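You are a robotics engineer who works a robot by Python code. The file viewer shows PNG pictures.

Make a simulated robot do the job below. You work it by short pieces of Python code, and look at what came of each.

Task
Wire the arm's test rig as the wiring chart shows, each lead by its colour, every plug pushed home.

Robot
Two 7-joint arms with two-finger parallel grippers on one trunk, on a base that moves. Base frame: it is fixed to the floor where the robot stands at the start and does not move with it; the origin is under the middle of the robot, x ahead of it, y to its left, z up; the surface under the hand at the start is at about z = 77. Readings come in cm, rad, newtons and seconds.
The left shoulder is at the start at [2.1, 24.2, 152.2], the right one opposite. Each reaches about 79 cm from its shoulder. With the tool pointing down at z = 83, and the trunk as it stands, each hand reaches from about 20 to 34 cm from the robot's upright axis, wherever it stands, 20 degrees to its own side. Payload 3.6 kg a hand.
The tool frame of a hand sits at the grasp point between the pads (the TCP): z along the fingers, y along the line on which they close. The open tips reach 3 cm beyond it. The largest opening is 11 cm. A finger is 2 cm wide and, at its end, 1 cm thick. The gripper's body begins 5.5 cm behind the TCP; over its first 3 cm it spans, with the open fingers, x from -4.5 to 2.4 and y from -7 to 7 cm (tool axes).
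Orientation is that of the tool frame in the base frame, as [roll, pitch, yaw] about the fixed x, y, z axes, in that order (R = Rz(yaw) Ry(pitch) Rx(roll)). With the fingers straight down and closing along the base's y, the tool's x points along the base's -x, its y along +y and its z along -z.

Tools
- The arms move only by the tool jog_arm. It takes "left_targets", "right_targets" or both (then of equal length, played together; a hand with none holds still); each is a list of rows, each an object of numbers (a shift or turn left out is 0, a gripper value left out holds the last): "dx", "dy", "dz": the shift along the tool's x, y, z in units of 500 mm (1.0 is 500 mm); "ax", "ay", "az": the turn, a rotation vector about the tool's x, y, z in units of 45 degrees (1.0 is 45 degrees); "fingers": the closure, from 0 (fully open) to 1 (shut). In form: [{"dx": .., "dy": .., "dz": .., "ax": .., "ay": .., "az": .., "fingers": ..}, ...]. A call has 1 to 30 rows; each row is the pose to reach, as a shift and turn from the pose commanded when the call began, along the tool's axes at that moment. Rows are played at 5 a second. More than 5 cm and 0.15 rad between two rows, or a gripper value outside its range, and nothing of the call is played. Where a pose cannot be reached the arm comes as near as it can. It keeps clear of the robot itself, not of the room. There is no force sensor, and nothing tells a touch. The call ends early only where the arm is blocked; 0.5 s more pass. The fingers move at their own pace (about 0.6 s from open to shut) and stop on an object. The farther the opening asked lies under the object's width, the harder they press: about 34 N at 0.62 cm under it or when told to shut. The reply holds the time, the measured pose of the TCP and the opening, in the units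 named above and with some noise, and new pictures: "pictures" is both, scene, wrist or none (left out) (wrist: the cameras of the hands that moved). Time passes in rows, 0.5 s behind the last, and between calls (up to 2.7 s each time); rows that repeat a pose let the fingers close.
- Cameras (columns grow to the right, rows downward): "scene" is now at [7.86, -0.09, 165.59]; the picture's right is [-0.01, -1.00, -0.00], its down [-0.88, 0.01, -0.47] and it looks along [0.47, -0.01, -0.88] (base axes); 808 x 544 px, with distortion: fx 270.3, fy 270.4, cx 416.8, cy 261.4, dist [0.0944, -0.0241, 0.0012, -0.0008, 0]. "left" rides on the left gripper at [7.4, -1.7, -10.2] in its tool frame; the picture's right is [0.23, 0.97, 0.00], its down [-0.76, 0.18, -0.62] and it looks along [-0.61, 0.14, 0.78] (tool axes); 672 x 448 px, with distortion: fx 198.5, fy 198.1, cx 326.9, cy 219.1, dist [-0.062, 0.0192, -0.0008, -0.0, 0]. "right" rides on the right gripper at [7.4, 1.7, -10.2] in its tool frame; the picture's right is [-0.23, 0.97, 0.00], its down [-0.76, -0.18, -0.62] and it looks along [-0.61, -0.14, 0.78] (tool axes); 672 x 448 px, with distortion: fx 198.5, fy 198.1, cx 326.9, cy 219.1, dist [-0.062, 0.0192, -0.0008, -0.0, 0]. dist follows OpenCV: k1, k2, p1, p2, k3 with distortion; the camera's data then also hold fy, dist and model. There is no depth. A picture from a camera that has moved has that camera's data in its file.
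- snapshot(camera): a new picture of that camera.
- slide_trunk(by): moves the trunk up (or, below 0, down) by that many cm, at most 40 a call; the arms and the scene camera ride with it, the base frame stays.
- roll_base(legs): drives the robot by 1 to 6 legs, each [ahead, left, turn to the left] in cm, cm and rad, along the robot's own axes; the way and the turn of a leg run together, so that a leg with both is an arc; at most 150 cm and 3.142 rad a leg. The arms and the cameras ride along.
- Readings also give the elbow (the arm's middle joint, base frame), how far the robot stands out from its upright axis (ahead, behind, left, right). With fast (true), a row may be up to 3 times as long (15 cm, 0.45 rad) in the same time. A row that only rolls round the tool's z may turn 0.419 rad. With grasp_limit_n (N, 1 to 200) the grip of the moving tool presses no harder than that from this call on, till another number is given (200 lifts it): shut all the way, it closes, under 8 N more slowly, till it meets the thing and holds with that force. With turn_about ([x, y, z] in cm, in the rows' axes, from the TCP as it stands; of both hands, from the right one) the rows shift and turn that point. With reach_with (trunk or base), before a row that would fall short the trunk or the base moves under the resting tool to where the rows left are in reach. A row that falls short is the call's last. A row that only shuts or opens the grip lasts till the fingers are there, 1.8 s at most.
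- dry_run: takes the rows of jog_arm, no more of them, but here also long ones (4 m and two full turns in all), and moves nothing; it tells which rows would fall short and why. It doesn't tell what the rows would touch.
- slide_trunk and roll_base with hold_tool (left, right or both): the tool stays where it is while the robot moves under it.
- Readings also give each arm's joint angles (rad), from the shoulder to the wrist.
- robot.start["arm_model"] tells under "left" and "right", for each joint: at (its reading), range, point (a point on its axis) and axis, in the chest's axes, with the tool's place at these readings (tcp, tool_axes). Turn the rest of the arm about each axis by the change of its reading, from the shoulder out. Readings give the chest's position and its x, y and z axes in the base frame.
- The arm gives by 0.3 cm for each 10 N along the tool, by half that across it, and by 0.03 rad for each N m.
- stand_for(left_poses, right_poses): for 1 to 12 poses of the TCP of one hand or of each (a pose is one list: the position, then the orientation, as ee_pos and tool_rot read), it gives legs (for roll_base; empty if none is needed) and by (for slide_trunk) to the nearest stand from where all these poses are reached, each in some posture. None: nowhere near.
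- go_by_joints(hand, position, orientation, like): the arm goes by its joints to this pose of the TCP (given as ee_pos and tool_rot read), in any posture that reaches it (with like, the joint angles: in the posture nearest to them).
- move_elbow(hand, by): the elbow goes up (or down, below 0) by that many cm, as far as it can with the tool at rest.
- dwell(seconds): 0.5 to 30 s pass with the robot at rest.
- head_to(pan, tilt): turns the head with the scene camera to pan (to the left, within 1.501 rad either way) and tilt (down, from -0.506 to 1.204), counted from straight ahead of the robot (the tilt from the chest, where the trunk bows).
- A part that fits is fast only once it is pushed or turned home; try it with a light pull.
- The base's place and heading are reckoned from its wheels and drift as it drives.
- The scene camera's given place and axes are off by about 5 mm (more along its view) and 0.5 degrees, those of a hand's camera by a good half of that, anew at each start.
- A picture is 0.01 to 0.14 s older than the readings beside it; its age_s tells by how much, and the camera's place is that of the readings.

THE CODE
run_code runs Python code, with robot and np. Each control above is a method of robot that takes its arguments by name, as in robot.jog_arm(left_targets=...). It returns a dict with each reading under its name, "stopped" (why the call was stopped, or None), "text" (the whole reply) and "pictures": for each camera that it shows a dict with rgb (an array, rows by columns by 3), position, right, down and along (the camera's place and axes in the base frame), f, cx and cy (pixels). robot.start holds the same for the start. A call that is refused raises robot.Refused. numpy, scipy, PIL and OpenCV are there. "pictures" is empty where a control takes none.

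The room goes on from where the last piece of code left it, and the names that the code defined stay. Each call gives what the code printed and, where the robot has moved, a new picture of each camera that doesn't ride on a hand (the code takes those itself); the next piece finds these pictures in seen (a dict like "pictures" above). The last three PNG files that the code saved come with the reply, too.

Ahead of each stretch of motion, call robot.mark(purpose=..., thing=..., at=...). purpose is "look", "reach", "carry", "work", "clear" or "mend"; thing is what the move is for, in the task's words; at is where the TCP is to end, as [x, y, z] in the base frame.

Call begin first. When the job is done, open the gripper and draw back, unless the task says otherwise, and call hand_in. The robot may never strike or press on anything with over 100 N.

Request:
begin()

```text
The code runs in /workdir/runs/start0.
time: 0.0
left_ee_pos: [40.3, 8.75, 109.94]
left_tool_rot: [-3.141, -0.003, 3.141]
left_finger_gap: 11.01
left_joint angles: [0.309, -0.112, -0.38, 1.536, 0.901, -2.367, 1.286]
left_elbow: [14.48, 19.61, 123.6]
right_ee_pos: [43.76, -32.19, 113.94]
right_tool_rot: [3.14, -0.001, 3.142]
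right_finger_gap: 11.02
right_joint angles: [0.447, -0.117, 0.387, 1.574, 1.859, 2.522, 1.726]
right_elbow: [17.73, -21.51, 125.18]
trunk travel left (down, up): [-63.5, 12.8]
robot x, y, heading: [0.16, -0.02, -0.002]
stands out: [48.8, 27.6, 30.1, 39.1]
chest position: [0.18, -0.02, 152.16]
chest axes: [[1.0, 0.0, -0.0042], [0.0, 1.0, 0.0001], [0.0042, -0.0001, 1.0]]
head pan, tilt: [-0.012, 1.079]
at 0 s; pictures: scene
```

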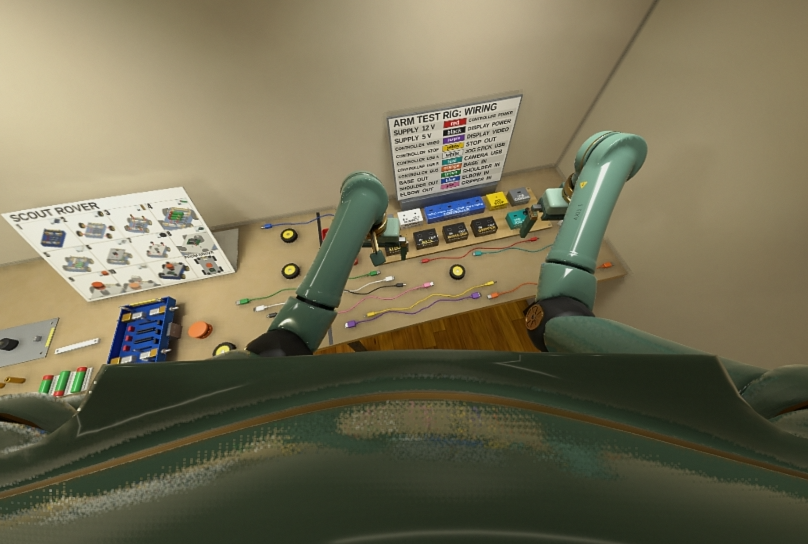

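```python
from PIL import Image
import cv2, json
print(robot.start.keys())
print(robot.start['arm_model'])
def save(p,name,crop=None,s=1):
    im=p['rgb'] if isinstance(p,dict) else p
    if crop: im=im[crop[1]:crop[3],crop[0]:crop[2]]
    if s!=1: im=cv2.resize(im,None,fx=s,fy=s,interpolation=cv2.INTER_CUBIC)
    Image.fromarray(im).save(name)
P={}
for c in ['scene','left','right']:
    r=robot.snapshot(camera=c); P[c]=r['pictures'][c]
    print({k:v for k,v in P[c].items() if k!='rgb'})
save(P['scene'],'a.png',(220,80,640,350),4)
save(P['left'],'b.png',None,2)
save(P['right'],'c.png',None,2)
```

```text
dict_keys(['stopped', 'text', 'time', 'left_ee_pos', 'left_tool_rot', 'left_finger_gap', 'left_joint angles', 'left_elbow', 'right_ee_pos', 'right_tool_rot', 'right_finger_gap', 'right_joint angles', 'right_elbow', 'trunk travel left (down, up)', 'robot x, y, heading', 'stands out', 'chest position', 'chest axes', 'head pan, tilt', 'pictures', 'arm_model'])
{'left': {'at': [0.30875, -0.1117, -0.37996, 1.53641, 0.90007, -2.36719, 1.28561], 'range': [[-1.15192, 2.96706], [-0.40143, 2.56563], [-2.56563, 2.56563], [0.03491, 2.51327], [-2.86234, 2.86234], [-2.86234, 2.86234], [-3.00197, 3.00197]], 'point': [[1.95, 17.38, 0.02], [1.95, 24.18, 0.02], [4.78, 23.14, -8.84], [13.92, 19.63, -28.57], [22.84, 15.91, -28.7], [40.12, 8.62, -23.04], [40.14, 8.62, -28.54]], 'axis': [[0.0, -1.0, 0.0001], [0.9526, 0.0, 0.3042], [-0.3023, 0.1115, 0.9467], [-0.3847, -0.9229, -0.0142], [-0.882, 0.3721, -0.2891], [-0.8328, -0.2436, 0.4971], [-0.0037, 0.0, 1.0]], 'slides': [False, False, False, False, False, False, False], 'tcp': [40.19, 8.62, -42.04], 'tool_axes': [[-1.0, 0.0001, -0.0037], [0.0001, 1.0, 0.0], [0.0037, 0.0, -1.0]]}, 'right': {'at': [0.4475, -0.11764, 0.38729, 1.57394, 1.85808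, 2.52165, 1.72631], 'range': [[-1.15192, 2.96706], [-0.40143, 2.56563], [-2.56563, 2.56563], [0.03491, 2.51327], [-2.86234, 2.86234], [-2.86234, 2.86234], [-3.00197, 3.00197]], 'point': [[1.95, -17.36, 0.03], [1.95, -24.16, 0.03], [5.97, -23.06, -8.35], [17.85, -21.6, -26.85], [26.97, -24.72, -26.1], [43.67, -32.07, -18.98], [43.69, -32.07, -24.48]], 'axis': [[0.0, -1.0, 0.0001], [-0.9014, 0.0, -0.433], [0.43, 0.1173, -0.8952], [-0.2934, -0.9196, -0.2614], [0.8525, -0.3754, 0.3638], [0.8577, 0.1343, -0.4964], [0.0044, 0.0003, -1.0]], 'slides': [False, False, False, False, False, False, False], 'tcp': [43.75, -32.06, -37.98], 'tool_axes': [[-1.0, 0.0, -0.0044], [0.0, 1.0, 0.0003], [0.0044, 0.0003, -1.0]]}}
{'position': array([ 7.8600e+00, -9.0000e-02,  1.6559e+02]), 'right': array([-1.180e-02, -9.999e-01, -1.000e-04]), 'down': array([-0.8818,  0.0104, -0.4715]), 'along': array([ 0.4714, -0.0055, -0.8819]), 'f': 270.3, 'cx': 416.8, 'cy': 261.4, 'fy': 270.4, 'dist': array([ 0.0944, -0.0241,  0.0012, -0.0008,  0.    ]), 'model': 'radial', 'age_s': 0.027}
{'position': array([ 32.76,   6.81, 120.02]), 'right': array([-2.279e-01,  9.737e-01,  8.000e-04]), 'down': array([0.7628, 0.1781, 0.6216]), 'along': array([ 0.6051,  0.1423, -0.7833]), 'f': 198.5, 'cx': 326.9, 'cy': 219.1, 'fy': 198.1, 'dist': array([-0.062 ,  0.0192, -0.0008, -0.    ,  0.    ]), 'model': 'radial', 'age_s': 0.038}
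{'position': array([ 36.52, -30.39, 124.08]), 'right': array([2.258e-01, 9.741e-01, 2.000e-04]), 'down': array([ 0.7621, -0.1767,  0.6229]), 'along': array([ 0.6068, -0.1406, -0.7823]), 'f': 198.5, 'cx': 326.9, 'cy': 219.1, 'fy': 198.1, 'dist': array([-0.062 ,  0.0192, -0.0008, -0.    ,  0.    ]), 'model': 'radial', 'age_s': 0.018}
at 0 s; pictures: a.png, b.png, c.png
```

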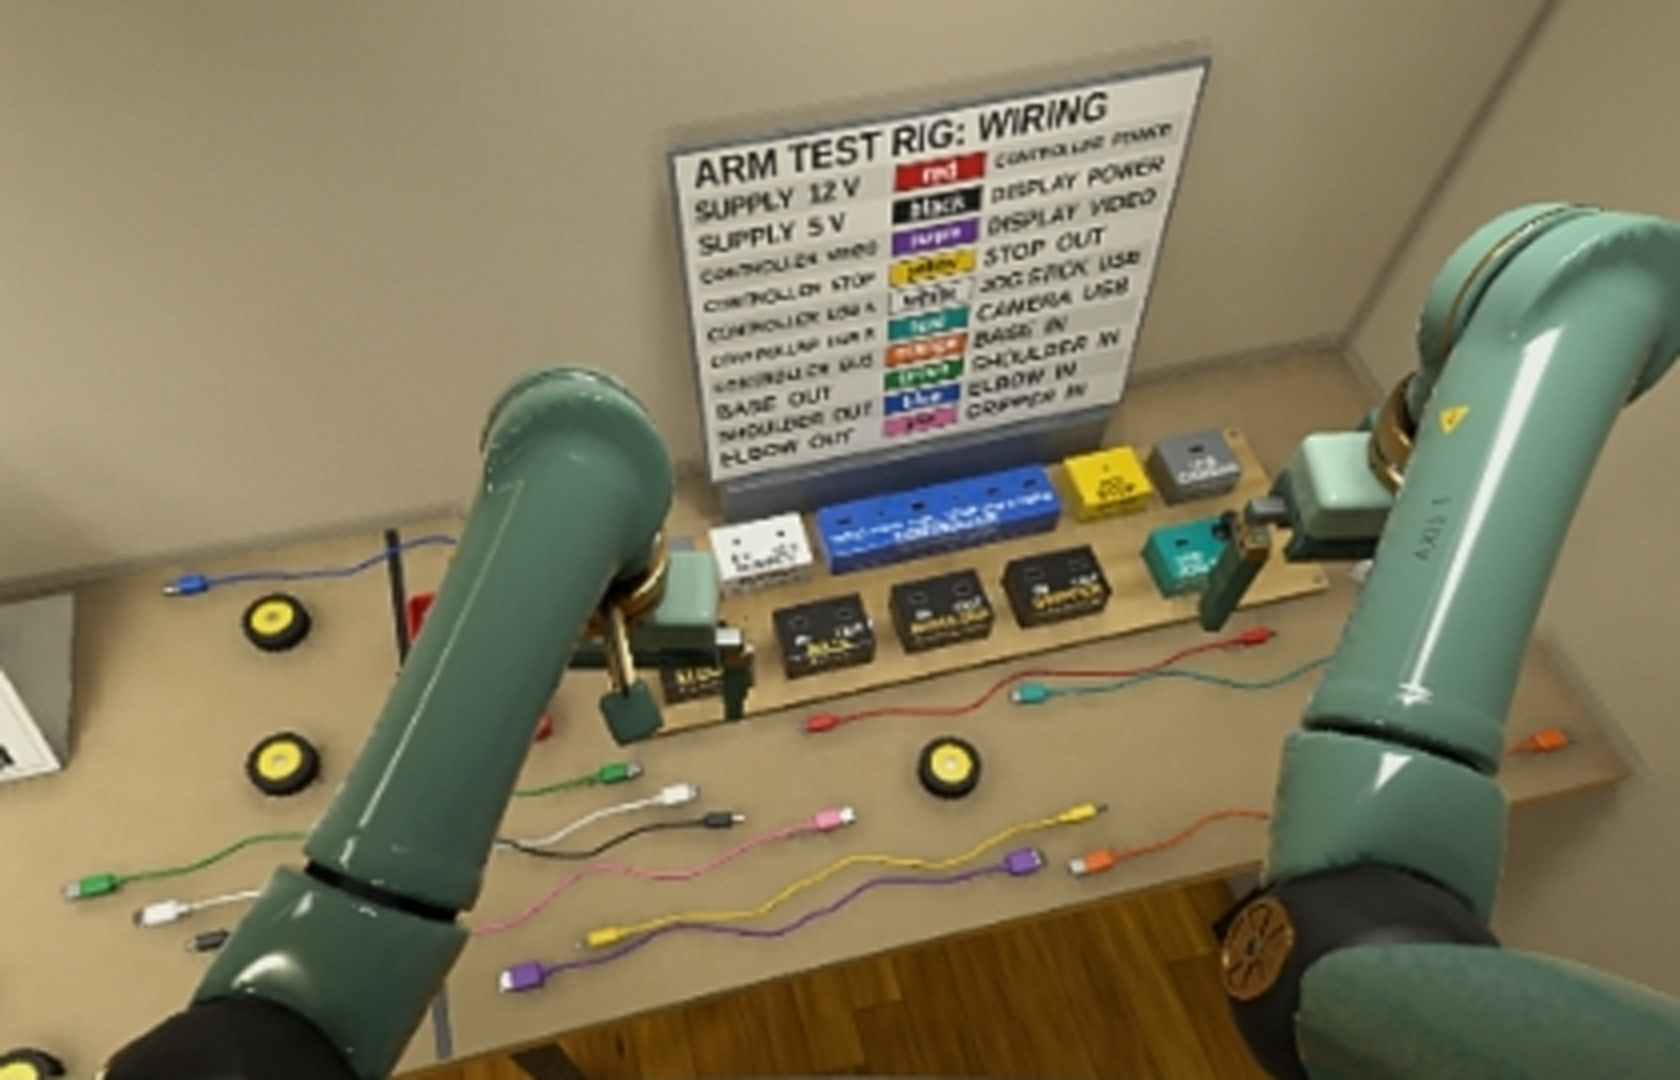

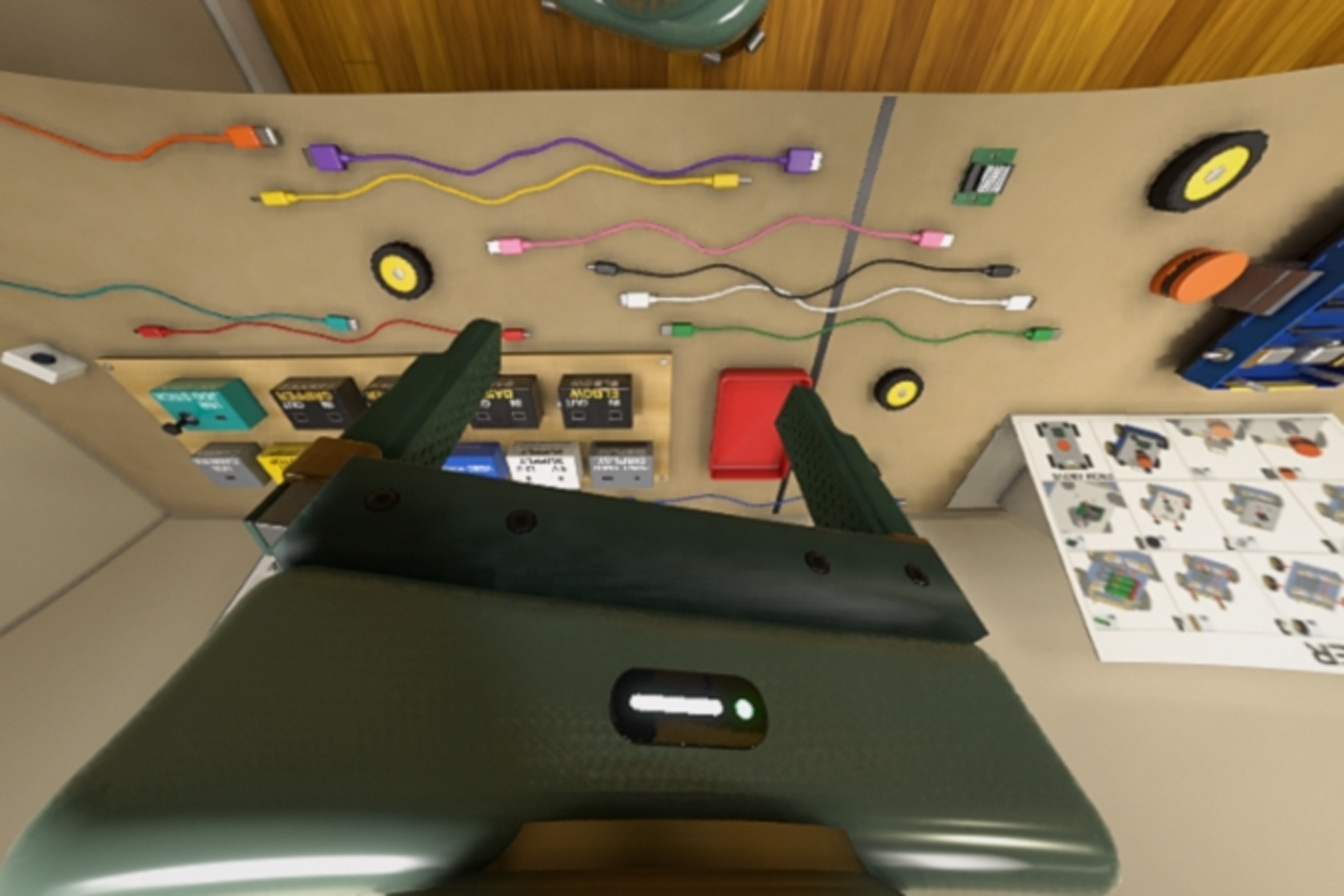

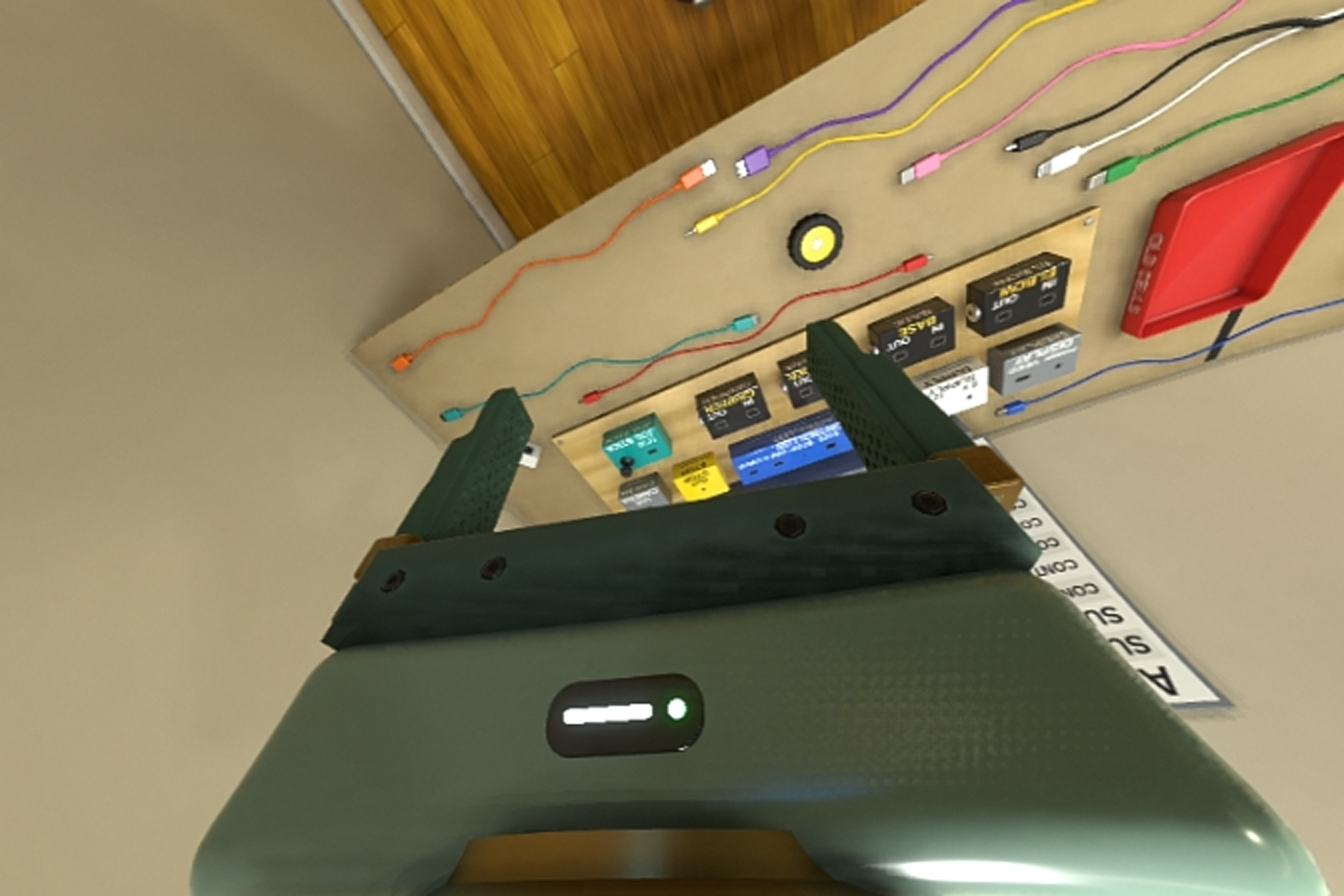

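```python
from scipy.spatial.transform import Rotation as Rot
def KD(p):
    return np.array([[p['f'],0,p['cx']],[0,p.get('fy',p['f']),p['cy']],[0,0,1.]]), np.array(p['dist'],float)
def Rc(p):
    M=np.array([p['right'],p['down'],p['along']],float)
    u,s,vt=np.linalg.svd(M); return u@vt
def proj(p,X):
    X=np.atleast_2d(np.array(X,float)); Y=(X-p['position'])@Rc(p).T
    z=np.maximum(Y[:,2],1e-3); x=Y[:,0]/z; y=Y[:,1]/z
    K,d=KD(p); r2=x*x+y*y; k=1+d[0]*r2+d[1]*r2*r2+d[4]*r2**3
    xd=x*k+2*d[2]*x*y+d[3]*(r2+2*x*x); yd=y*k+d[2]*(r2+2*y*y)+2*d[3]*x*y
    uv=np.stack([K[0,0]*xd+K[0,2],K[1,1]*yd+K[1,2]],1)
    uv[(Y[:,2]<=1e-3)|(r2>(4.0 if p['f']>250 else 9))]=-1e4
    return uv
def ray(p,uv):
    uv=np.array(uv,float).reshape(-1,1,2); K,d=KD(p)
    n=cv2.undistortPointsIter(uv,K,d,None,None,(3,100,1e-10)).reshape(-1,2)
    v=np.c_[n,np.ones(len(n))]@Rc(p); return v/np.linalg.norm(v,axis=1,keepdims=True)
def onz(p,uv,z):
    v=ray(p,uv); t=(z-p['position'][2])/v[:,2]; return p['position']+v*t[:,None]
def tri(obs):
    A=np.zeros((3,3));b=np.zeros(3);L=[]
    for p,uv in obs:
        v=ray(p,uv)[0]; M=np.eye(3)-np.outer(v,v); A+=M; b+=M@p['position']; L.append((M,p['position']))
    X=np.linalg.solve(A,b); return X,[round(float(np.linalg.norm(M@(X-o))),2) for M,o in L]
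np.set_printoptions(precision=3,suppress=True,linewidth=160)
S=P['scene'];Lc=P['left'];Rr=P['right']
def s4(u,v): return (220+(u+.5)/4-.5,80+(v+.5)/4-.5)
def h2(u,v): return ((u+.5)/2-.5,(v+.5)/2-.5)
for n,a,b,c in [('wheel',(950,767),(400,272),(818,243)),('purpleR',(1022,861),(325,157),(757,160)),('pinkR',(828,821),(510,246),(927,166)),('redL',(820,723),(513,334),(915,263)),('greenR',(613,773),(682,330),(1122,169)),('board corner',(1320,580),(109,367),(561,440))]:
    print(n,tri([(S,s4(*a)),(Lc,h2(*b)),(Rr,h2(*c))]))
print(onz(S,[s4(400,1075),s4(1250,862),s4(1625,775),s4(1345,345)],77))
save(S,'a.png',(380,85,530,210),10)
```

```text
wheel (array([ 49.558, -15.38 ,  79.126]), [0.59, 0.39, 0.26])
purpleR (array([ 40.874, -20.888,  78.489]), [0.65, 0.34, 0.38])
pinkR (array([44.873, -4.555, 78.26 ]), [0.67, 0.44, 0.27])
redL (array([54.494, -4.121, 77.996]), [0.8, 0.51, 0.31])
greenR (array([49.684, 14.486, 77.996]), [0.79, 0.59, 0.26])
board corner (array([ 68.708, -51.576,  79.348]), [0.53, 0.25, 0.28])
[[ 24.89   29.977  77.   ]
 [ 41.662 -40.06   77.   ]
 [ 49.7   -73.442  77.   ]
 [102.409 -62.711  77.   ]]
at 0 s; pictures: a.png
```

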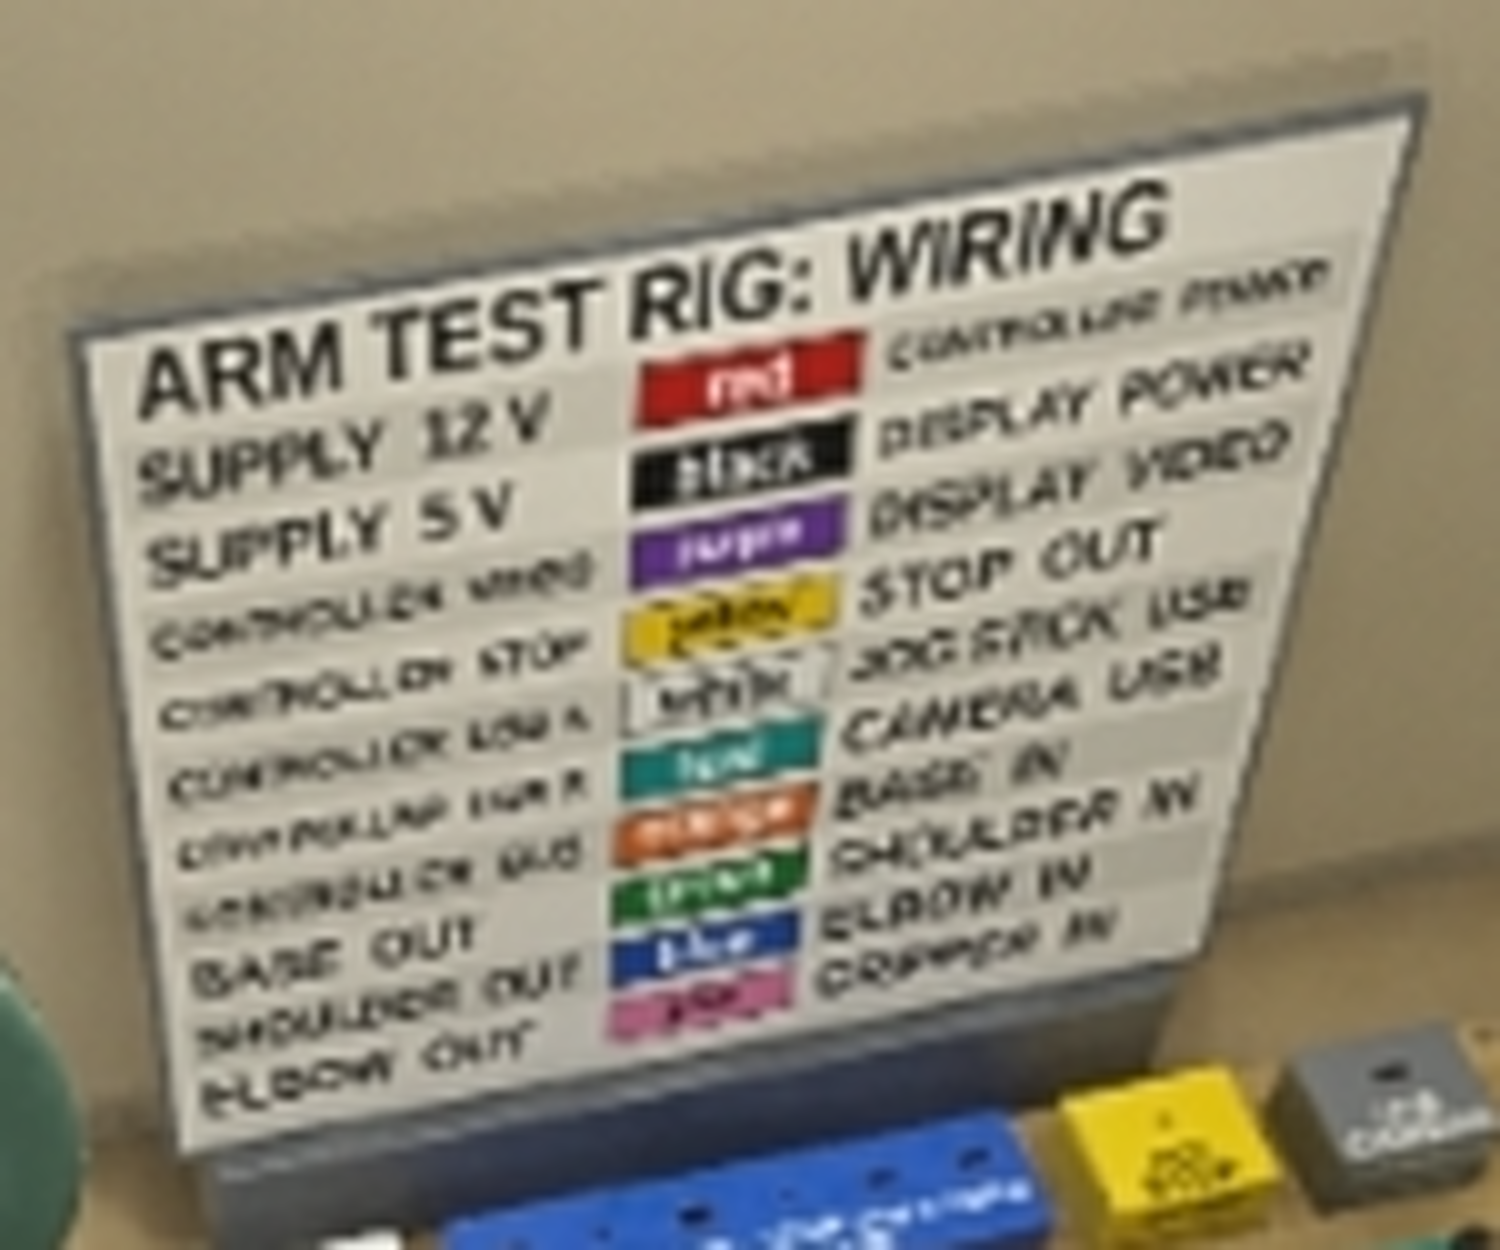

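```python
TH=np.radians(13.5)
RT=Rot.from_euler('z',TH).as_matrix()   # table->base
def T2B(X): return np.array(X,float)@RT.T
def B2T(X): return np.array(X,float)@RT
def ortho(p,z,a0,a1,b0,b1,s=12,grid=5,interp=cv2.INTER_CUBIC):
    W=int((b1-b0)*s);H=int((a1-a0)*s)
    bb,aa=np.meshgrid(b1-(np.arange(W)+.5)/s,a1-(np.arange(H)+.5)/s)
    X=T2B(np.stack([aa.ravel(),bb.ravel(),np.full(aa.size,z)],1))
    uv=proj(p,X).reshape(H,W,2).astype(np.float32)
    im=cv2.remap(p['rgb'],uv[...,0],uv[...,1],interp)
    if grid:
        for a in np.arange(np.ceil(a0/grid)*grid,a1,grid):
            y=int(round((a1-a)*s)); cv2.line(im,(0,y),(10,y),(0,255,255),1); cv2.putText(im,'%g'%a,(12,y+4),0,.45,(0,255,255),1)
            for b in np.arange(np.ceil(b0/grid)*grid,b1,grid):
                x=int(round((b1-b)*s)); cv2.circle(im,(x,y),1,(0,255,255),-1)
        for b in np.arange(np.ceil(b0/grid)*grid,b1,grid):
            x=int(round((b1-b)*s)); cv2.line(im,(x,0),(x,10),(0,255,255),1); cv2.putText(im,'%g'%b,(x-12,24),0,.45,(0,255,255),1)
    return im
save(ortho(S,77.7,25,95,-90,55,12),'a.png')
save(ortho(Lc,77.7,25,95,-90,55,12),'b.png')
save(ortho(Rr,77.7,25,95,-90,55,12),'c.png')
```

```text
at 0 s; pictures: a.png, b.png, c.png
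```

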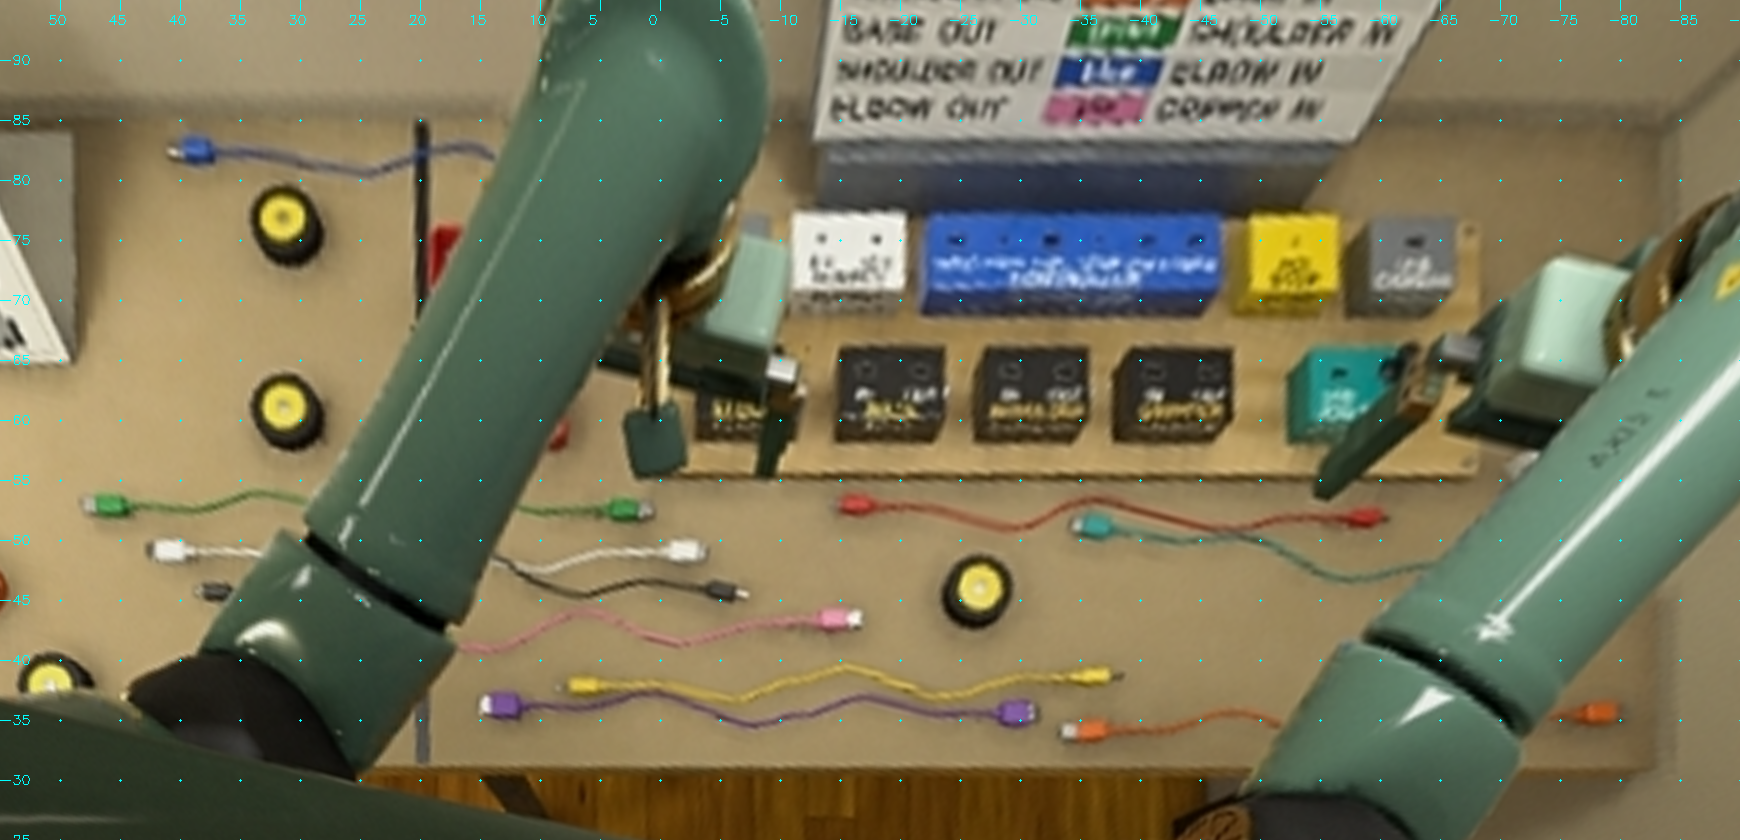

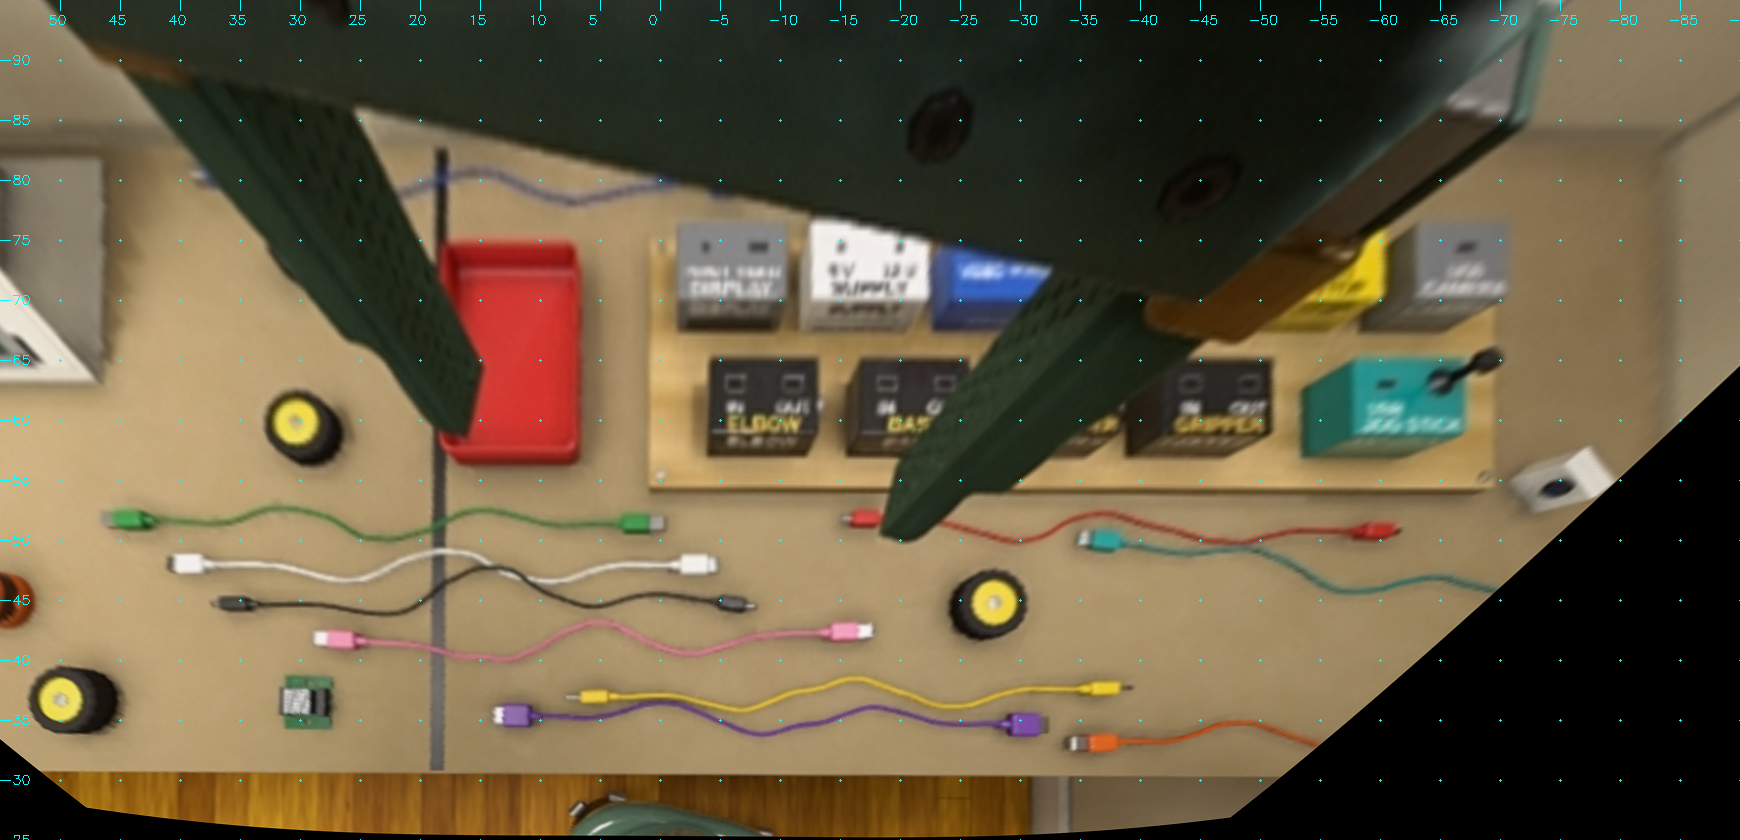

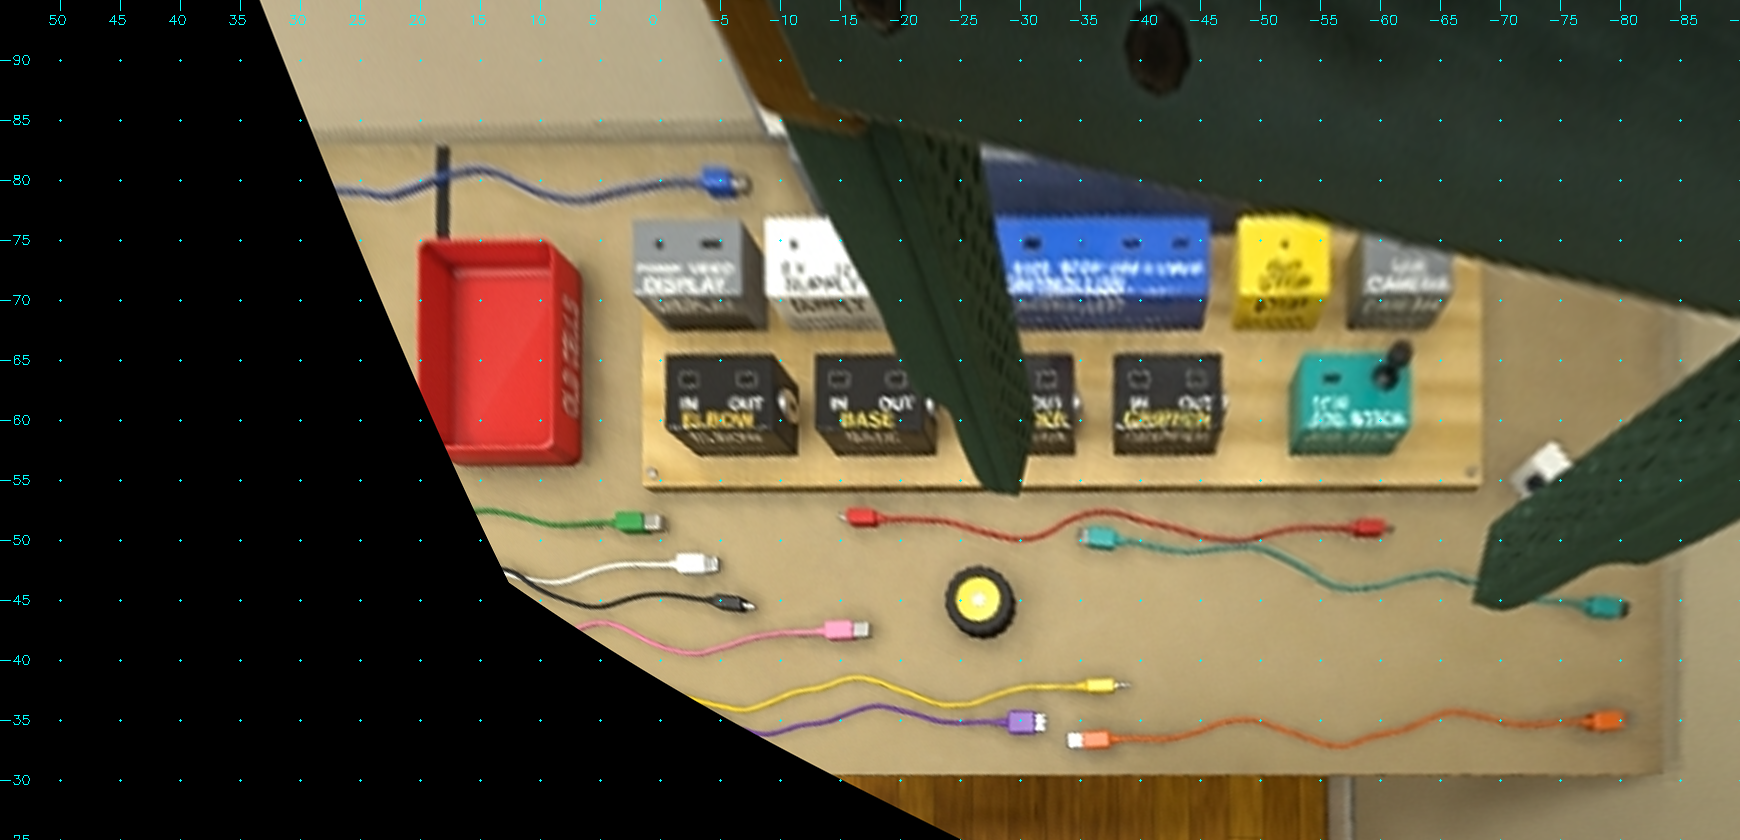

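```python
r=robot.snapshot(camera='left'); print(r.keys()); print(r['text'])
for i in range(5):
    r=robot.snapshot(camera='left'); p=r['pictures']['left']; print(r.get('time'),r.get('left_ee_pos'),r.get('left_tool_rot'),p['position'],p['along'],p['right'])
AM=robot.start['arm_model']
def fk(h,q):
    m=AM[h]; T=np.eye(4); pts=[];axs=[]
    for i in range(7):
        a=np.array(m['axis'][i]);a=a/np.linalg.norm(a);p=np.array(m['point'][i])
        pts.append(T[:3,:3]@p+T[:3,3]); axs.append(T[:3,:3]@a)
        R=Rot.from_rotvec(a*(q[i]-m['at'][i])).as_matrix(); A=np.eye(4);A[:3,:3]=R;A[:3,3]=p-R@p; T=T@A
    R0=np.array(m['tool_axes']).T
    return T[:3,:3]@np.array(m['tcp'])+T[:3,3], T[:3,:3]@R0, np.array(pts),np.array(axs)
Z=np.array([0,0,1.])
def Rpick(p,phi):   # p: horizontal plug direction (cable->tip)
    p=np.array(p,float);p/=np.linalg.norm(p)
    z=-np.cos(phi)*Z+np.sin(phi)*p; x=np.sin(phi)*Z+np.cos(phi)*p
    return np.c_[x,np.cross(z,x),z]
def Rins(f,phi):    # f: horizontal direction in which the tool points
    f=np.array(f,float);f/=np.linalg.norm(f)
    z=np.cos(phi)*f-np.sin(phi)*Z; x=-np.sin(phi)*f-np.cos(phi)*Z
    return np.c_[x,np.cross(z,x),z]
def pose6(p,R): return [float(v) for v in list(p)+list(Rot.from_matrix(R).as_euler('xyz'))]
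phi=np.radians(52)
eA=RT[:,0];eB=RT[:,1]
def tcp_of(g,R,d=2.2): return np.array(g)-d*R[:,2]
Ri=Rins(eA,phi)
lp=[pose6(tcp_of(T2B([71,-18,85]),Ri),Ri),pose6(tcp_of(T2B([51.5,-17,77.8]),Rpick(eB,phi)),Rpick(eB,phi))]
rp=[pose6(tcp_of(T2B([71,-28,85]),Ri),Ri),pose6(tcp_of(T2B([51.5,-59,77.8]),Rpick(-eB,phi)),Rpick(-eB,phi))]
print(robot.stand_for(left_poses=lp,right_poses=rp)['text'])
print(robot.stand_for(left_poses=lp[:1])['text'])
```

```text
dict_keys(['stopped', 'text', 'taken', 'pictures'])
taken
None None None [ 32.76   6.81 120.02] [ 0.605  0.142 -0.783] [-0.228  0.974  0.001]
None None None [ 32.76   6.81 120.02] [ 0.605  0.142 -0.783] [-0.228  0.974  0.001]
None None None [ 32.76   6.81 120.02] [ 0.605  0.142 -0.783] [-0.228  0.974  0.001]
None None None [ 32.76   6.81 120.02] [ 0.605  0.142 -0.783] [-0.228  0.974  0.001]
None None None [ 32.76   6.81 120.02] [ 0.605  0.142 -0.783] [-0.228  0.974  0.001]
legs: [[22.5, -15.0, 0.0]]
by: -40.0
legs: [[7.5, 0.0, 0.0]]
by: -50.0
at 0 s; pictures: scene
```

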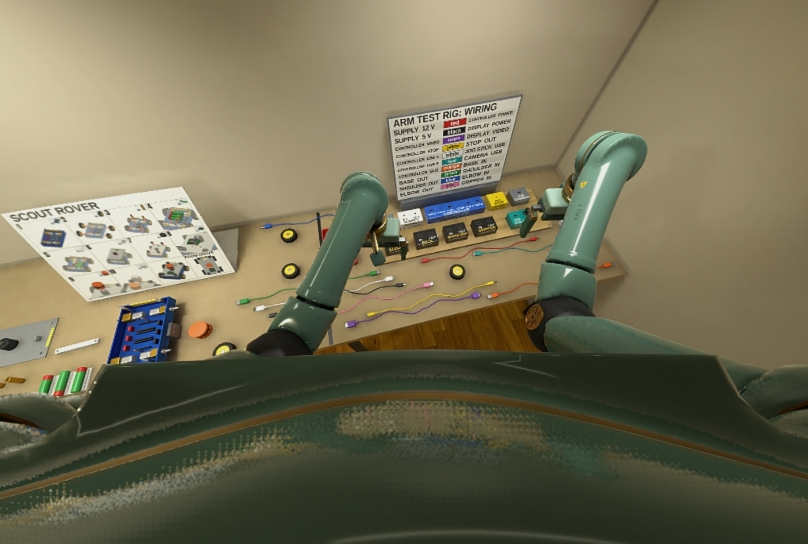

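```python
robot.mark(purpose='reach',thing='red lead',at=[54.5,-4.1,80])
r=robot.slide_trunk(by=-30,hold_tool='both'); print(r['text']); last=r
for c in ['scene','left','right']:
    P[c+'1']=robot.snapshot(camera=c)['pictures'][c]
save(P['left1'],'b.png',None,2)
print(B2T(onz(P['left1'],[h2(700,50)],15)))
```

```text
time: 0.8
left_ee_pos: [40.33, 8.71, 109.95]
left_tool_rot: [-3.141, -0.001, 3.141]
left_finger_gap: 11.01
left_joint angles: [0.307, -0.127, -0.363, 1.553, 0.908, -2.407, 1.297]
left_elbow: [14.0, 19.17, 122.97]
left hand out of reach, approached as far as the arm can: row 1
right_ee_pos: [43.72, -32.19, 113.95]
right_tool_rot: [3.14, -0.001, 3.142]
right_finger_gap: 11.02
right_joint angles: [0.45, -0.112, 0.377, 1.592, 1.822, 2.573, 1.689]
right_elbow: [18.25, -21.81, 124.73]
trunk travel left (down, up): [-62.8, 13.5]
robot x, y, heading: [0.16, -0.02, -0.002]
stands out: [48.7, 27.6, 30.1, 39.1]
chest position: [0.27, -0.08, 151.66]
chest axes: [[1.0, 0.0, -0.0047], [0.0, 1.0, 0.0001], [0.0047, -0.0001, 1.0]]
head pan, tilt: [-0.012, 1.08]
[[20.191  7.882 15.   ]]
at 1 s; pictures: scene, b.png
```

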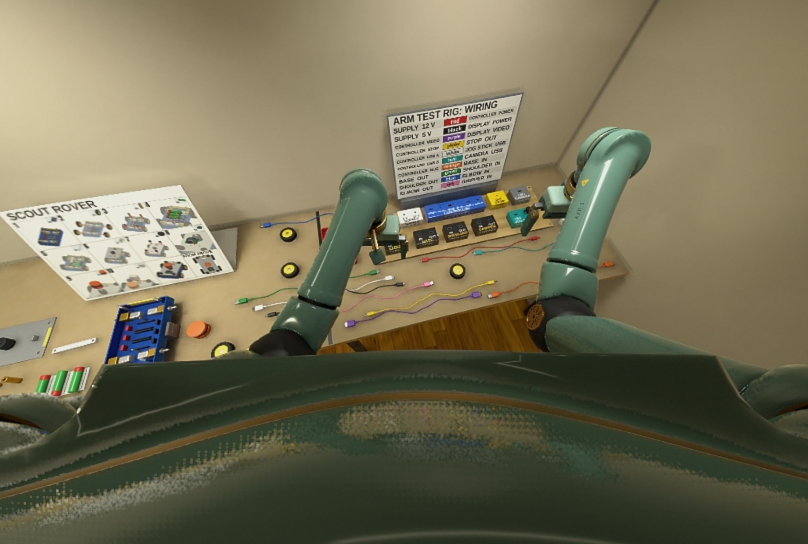

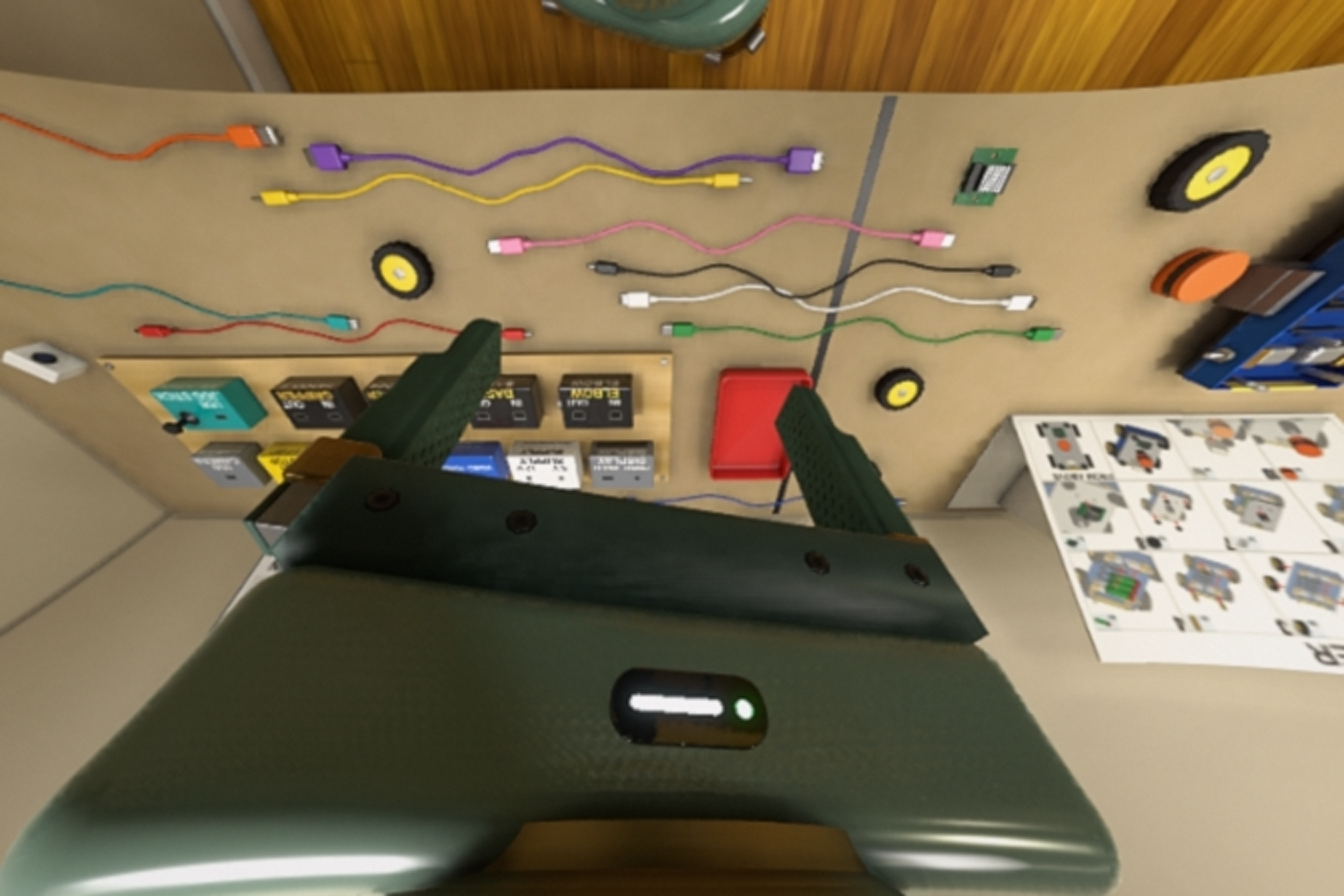

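```python
from scipy.optimize import least_squares
import time
RNG={h:np.array(AM[h]['range']) for h in AM}
def _rv(a,t):
    K=np.array([[0,-a[2],a[1]],[a[2],0,-a[0]],[-a[1],a[0],0]]); return np.eye(3)+np.sin(t)*K+(1-np.cos(t))*K@K
_M={h:dict(ax=np.array(AM[h]['axis'])/np.linalg.norm(AM[h]['axis'],axis=1,keepdims=True),pt=np.array(AM[h]['point']),at=np.array(AM[h]['at']),tcp=np.array(AM[h]['tcp']),R0=Rot.from_matrix(np.array(AM[h]['tool_axes']).T).as_matrix()) for h in AM}
def fk(h,q):
    m=_M[h]; R=np.eye(3);t=np.zeros(3); pts=np.zeros((7,3));axs=np.zeros((7,3))
    for i in range(7):
        a=m['ax'][i];p=m['pt'][i]; pts[i]=R@p+t; axs[i]=R@a
        Q=_rv(a,q[i]-m['at'][i]); t=t+R@(p-Q@p); R=R@Q
    return R@m['tcp']+t,R@m['R0'],pts,axs
def rotvec(R):
    return cv2.Rodrigues(R)[0].ravel()
def ik(h,p,R,q0,it=60,ns=0.0):
    q=np.array(q0,float); lo=RNG[h][:,0]+.03; hi=RNG[h][:,1]-.03; mid=(lo+hi)/2
    for k in range(it):
        x,Rx,pts,axs=fk(h,q); e=np.r_[(p-x)/20,rotvec(R@Rx.T)]
        n=np.linalg.norm(e)
        if n<2e-4 and (ns==0 or k>8): break
        J=np.r_[np.cross(axs,x-pts).T/20,axs.T]
        if n>.4: e*=.4/n
        w=np.ones(7)
        for _ in range(2):
            Jw=J*w; Ji=Jw.T@np.linalg.inv(Jw@Jw.T+1e-4*np.eye(6)); dq=Ji@e
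            if ns and k<8:
                g=-((q-mid)/((hi-lo)/2))**5; dq=dq+ns*(np.eye(7)-Ji@Jw)@g*w
            bad=((q+dq<lo)|(q+dq>hi))&(w>0)
            if not bad.any(): break
            w[bad]=0
        q=np.clip(q+dq,lo,hi)
    x,Rx,pts,axs=fk(h,q); e=np.r_[(p-x)/20,rotvec(R@Rx.T)]
    return q,np.linalg.norm(e),pts
rs=np.random.RandomState(0)
def iks(h,p,R,n=14):
    out=[]
    for k in range(n):
        q0=RNG[h][:,0]+rs.rand(7)*(RNG[h][:,1]-RNG[h][:,0]); 
        q0[:4]=[rs.uniform(-.3,1.2),rs.uniform(0,1),rs.uniform(-1,1),1.3]
        q,e,pts=ik(h,p,R,q0,ns=.5)
        if e<2e-3: out.append((float(np.min(np.minimum(q-RNG[h][:,0],RNG[h][:,1]-q))),q,pts[3]))
    return sorted(out,key=lambda t:-t[0])
ex=np.array([1.,0,0]);ey=np.array([0,1.,0])
t0=time.time()
for zc in [135,125,115]:
  for ar in [8,16]:
    for name,g,R in [('pick out 51',[51,21,77.8],Rpick(ey,phi)),('pick out 35',[35,21,77.8],Rpick(ey,phi)),('pick in 51',[51,5,77.8],Rpick(-ey,phi)),('ins back',[71,8,84],Rins(ex,phi)),('ins front',[60.5,8,84],Rins(ex,phi))]:
        o=iks('left',tcp_of(g,R)-[ar,0,zc],R,8)
        print(zc,ar,name,len(o),*( [round(o[0][0],2),o[0][1].round(2),o[0][2].round(0)] if o else []))
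print(time.time()-t0)
```

```text
135 8 pick out 51 0
135 8 pick out 35 7 0.3 [ 0.07 -0.1  -0.61  1.08  1.6   2.21  1.49] [  6.  20. -31.]
135 8 pick in 51 0
135 8 ins back 0
135 8 ins front 7 0.32 [ 0.31 -0.08 -0.47  1.16 -0.   -1.05  0.89] [ 14.  20. -29.]
135 16 pick out 51 6 0.29 [ 0.42 -0.11 -0.86  0.66  0.34 -2.09 -0.03] [ 16.  19. -27.]
135 16 pick out 35 7 0.47 [ 0.63  0.17 -1.99  1.3   1.6  -2.39  0.98] [ 19.  27. -26.]
135 16 pick in 51 6 0.84 [ 0.61  0.44 -1.51  1.02 -1.01  0.69 -2.08] [ 19.  35. -24.]
135 16 ins back 5 0.4 [ 0.46 -0.   -0.66  1.03  0.11 -1.02  1.03] [ 18.  22. -27.]
135 16 ins front 6 0.77 [ 0.78  0.36 -1.68  1.49  0.46 -1.32  2.  ] [ 23.  33. -22.]
125 8 pick out 51 7 0.41 [ 0.8   0.05 -1.38  0.86  1.25 -2.45  0.27] [ 25.  23. -21.]
125 8 pick out 35 6 0.19 [-0.12 -0.21 -0.42  1.56 -0.2  -2.38 -0.38] [  1.  16. -30.]
125 8 pick in 51 6 0.65 [ 0.4   0.25 -0.52  1.16  1.73 -1.42  2.08] [ 16.  30. -27.]
125 8 ins back 7 0.28 [ 1.26  0.13 -1.93  0.94 -2.59  0.89 -2.03] [ 31.  25. -11.]
125 8 ins front 6 0.61 [ 0.52  0.21 -0.86  1.52  0.46 -1.51  1.31] [ 19.  28. -26.]
125 16 pick out 51 7 0.17 [ 0.87  0.21 -1.73  1.29  2.68  2.69  1.7 ] [ 25.  28. -20.]
125 16 pick out 35 6 0.2 [-0.37 -0.2  -0.47  1.75  1.09  2.34  1.03] [ -7.  17. -29.]
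125 16 pick in 51 4 0.87 [ 0.29  0.51 -0.81  1.52 -1.99  1.1  -1.59] [ 12.  38. -26.]
125 16 ins back 7 0.5 [ 0.5   0.09 -0.7   1.41  0.38 -1.45  1.14] [ 19.  25. -26.]
125 16 ins front 6 0.69 [ 0.52  0.39 -1.13  1.82  0.54 -1.69  1.67] [ 18.  34. -25.]
115 8 pick out 51 6 0.17 [ 0.42 -0.23 -0.37  1.28  0.17 -2.69 -0.32] [ 17.  16. -26.]
115 8 pick out 35 6 0.11 [-0.14 -0.29 -0.44  1.88 -0.2  -2.64 -0.51] [  0.  14. -30.]
115 8 pick in 51 3 1.0 [ 0.82  0.64 -1.24  1.51 -1.59  0.96 -1.4 ] [ 22.  41. -17.]
115 8 ins back 6 0.56 [ 0.94  0.16 -0.96  1.21  0.77 -1.5   1.26] [ 28.  27. -17.]
115 8 ins front 6 0.78 [ 1.07  0.43 -1.4   1.74  0.99 -1.68  1.82] [ 28.  35. -14.]
115 16 pick out 51 7 0.33 [ 1.44  0.15 -2.24  1.63  2.21 -2.28  0.84] [33. 27. -6.]
115 16 pick out 35 7 0.34 [ 1.27  0.17 -2.22  2.07  2.4  -2.52  1.57] [ 31.  27. -11.]
115 16 pick in 51 6 0.45 [ 0.21  0.45 -0.52  1.84  1.7  -1.5   2.55] [ 10.  37. -28.]
115 16 ins back 7 0.73 [ 0.87  0.33 -1.08  1.63  0.87 -1.73  1.57] [ 26.  32. -19.]
115 16 ins front 8 0.48 [ 0.96  0.49 -1.39  2.03  1.01 -1.95  2.05] [ 26.  36. -16.]
3.8431360721588135
at 1 s; pictures: none, as the robot has not moved
```

```python
def toolcam(h,p):
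    s=1 if h=='left' else -1
    c=dict(p); c['position']=np.array([7.4,-1.7*s,-10.2]); c['right']=np.array([.228*s,.974,0]); c['down']=np.array([-.763,.178*s,-.622]); c['along']=np.array([-.605,.142*s,.783]); return c
def planeview(p,O,U,V,u0,u1,v0,v1,s,grid=1,interp=cv2.INTER_CUBIC):
    W=int((u1-u0)*s);H=int((v1-v0)*s)
    uu,vv=np.meshgrid(u0+(np.arange(W)+.5)/s,v1-(np.arange(H)+.5)/s)
    X=np.array(O,float)+uu.reshape(-1,1)*np.array(U,float)+vv.reshape(-1,1)*np.array(V,float)
    uv=proj(p,X).reshape(H,W,2).astype(np.float32)
    im=cv2.remap(p['rgb'],uv[...,0],uv[...,1],interp)
    if grid:
        for v in np.arange(np.ceil(v0/grid)*grid,v1,grid):
            y=int(round((v1-v)*s)); cv2.putText(im,'%g'%round(v,2),(2,y+4),0,.4,(0,255,255),1)
            for u in np.arange(np.ceil(u0/grid)*grid,u1,grid):
                x=int(round((u-u0)*s)); cv2.circle(im,(x,y),1,(0,255,255),-1)
        for u in np.arange(np.ceil(u0/grid)*grid,u1,grid):
            x=int(round((u-u0)*s)); cv2.putText(im,'%g'%round(u,2),(x-6,12),0,.4,(0,255,255),1)
    return im
def gam(im,g=.6): return (255*(im/255.)**g).astype(np.uint8)
ims=[]
for h,p in [('left',Lc),('right',Rr)]:
    c=toolcam(h,p)
    for y in [-5.5,5.5]:
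        ims.append(gam(planeview(c,[0,y,0],[1,0,0],[0,0,1],-3,3,-6,5,60)))
save(np.hstack(ims),'a.png')
save(gam(np.hstack([S['rgb'][200:280,350:430],S['rgb'][170:250,505:585]])),'b.png',None,10)
# box tops
def oimg(p,px,py): return proj(p,T2B([95-(py+.5)/12,55-(px+.5)/12,77.7]))[0]
for n,a,b in [('elbow in',(735,383),(689,379)),('elbow out',(794,383),(747,379)),('disp pow',(705,246),(659,243)),('disp vid',(758,246),(710,243)),('grip in',(1191,383),(1139,378)),('jog',(1386,383),(1331,378)),('screw',(660,476),(652,472)),('screwR',(1484,477),(1470,471)),('trayFL',(446,447),(424,440))]:
    X,e=tri([(Lc,oimg(Lc,*a)),(Rr,oimg(Rr,*b))]); print(n,B2T(X),e)
```

```text
elbow in [60.096 -5.764 81.983] [0.04, 0.04]
elbow out [ 60.066 -10.175  82.024] [0.04, 0.04]
disp pow [70.357 -3.514 81.996] [0.04, 0.04]
disp vid [70.227 -7.463 82.128] [0.04, 0.04]
grip in [ 60.002 -39.772  82.164] [0.07, 0.07]
jog [ 59.928 -54.18   82.265] [0.06, 0.06]
screw [55.023 -0.068 78.486] [0.12, 0.12]
screwR [ 54.657 -66.552  79.148] [0.17, 0.17]
trayFL [56.691 16.862 79.846] [0.19, 0.19]
at 1 s; pictures: a.png, b.png
```

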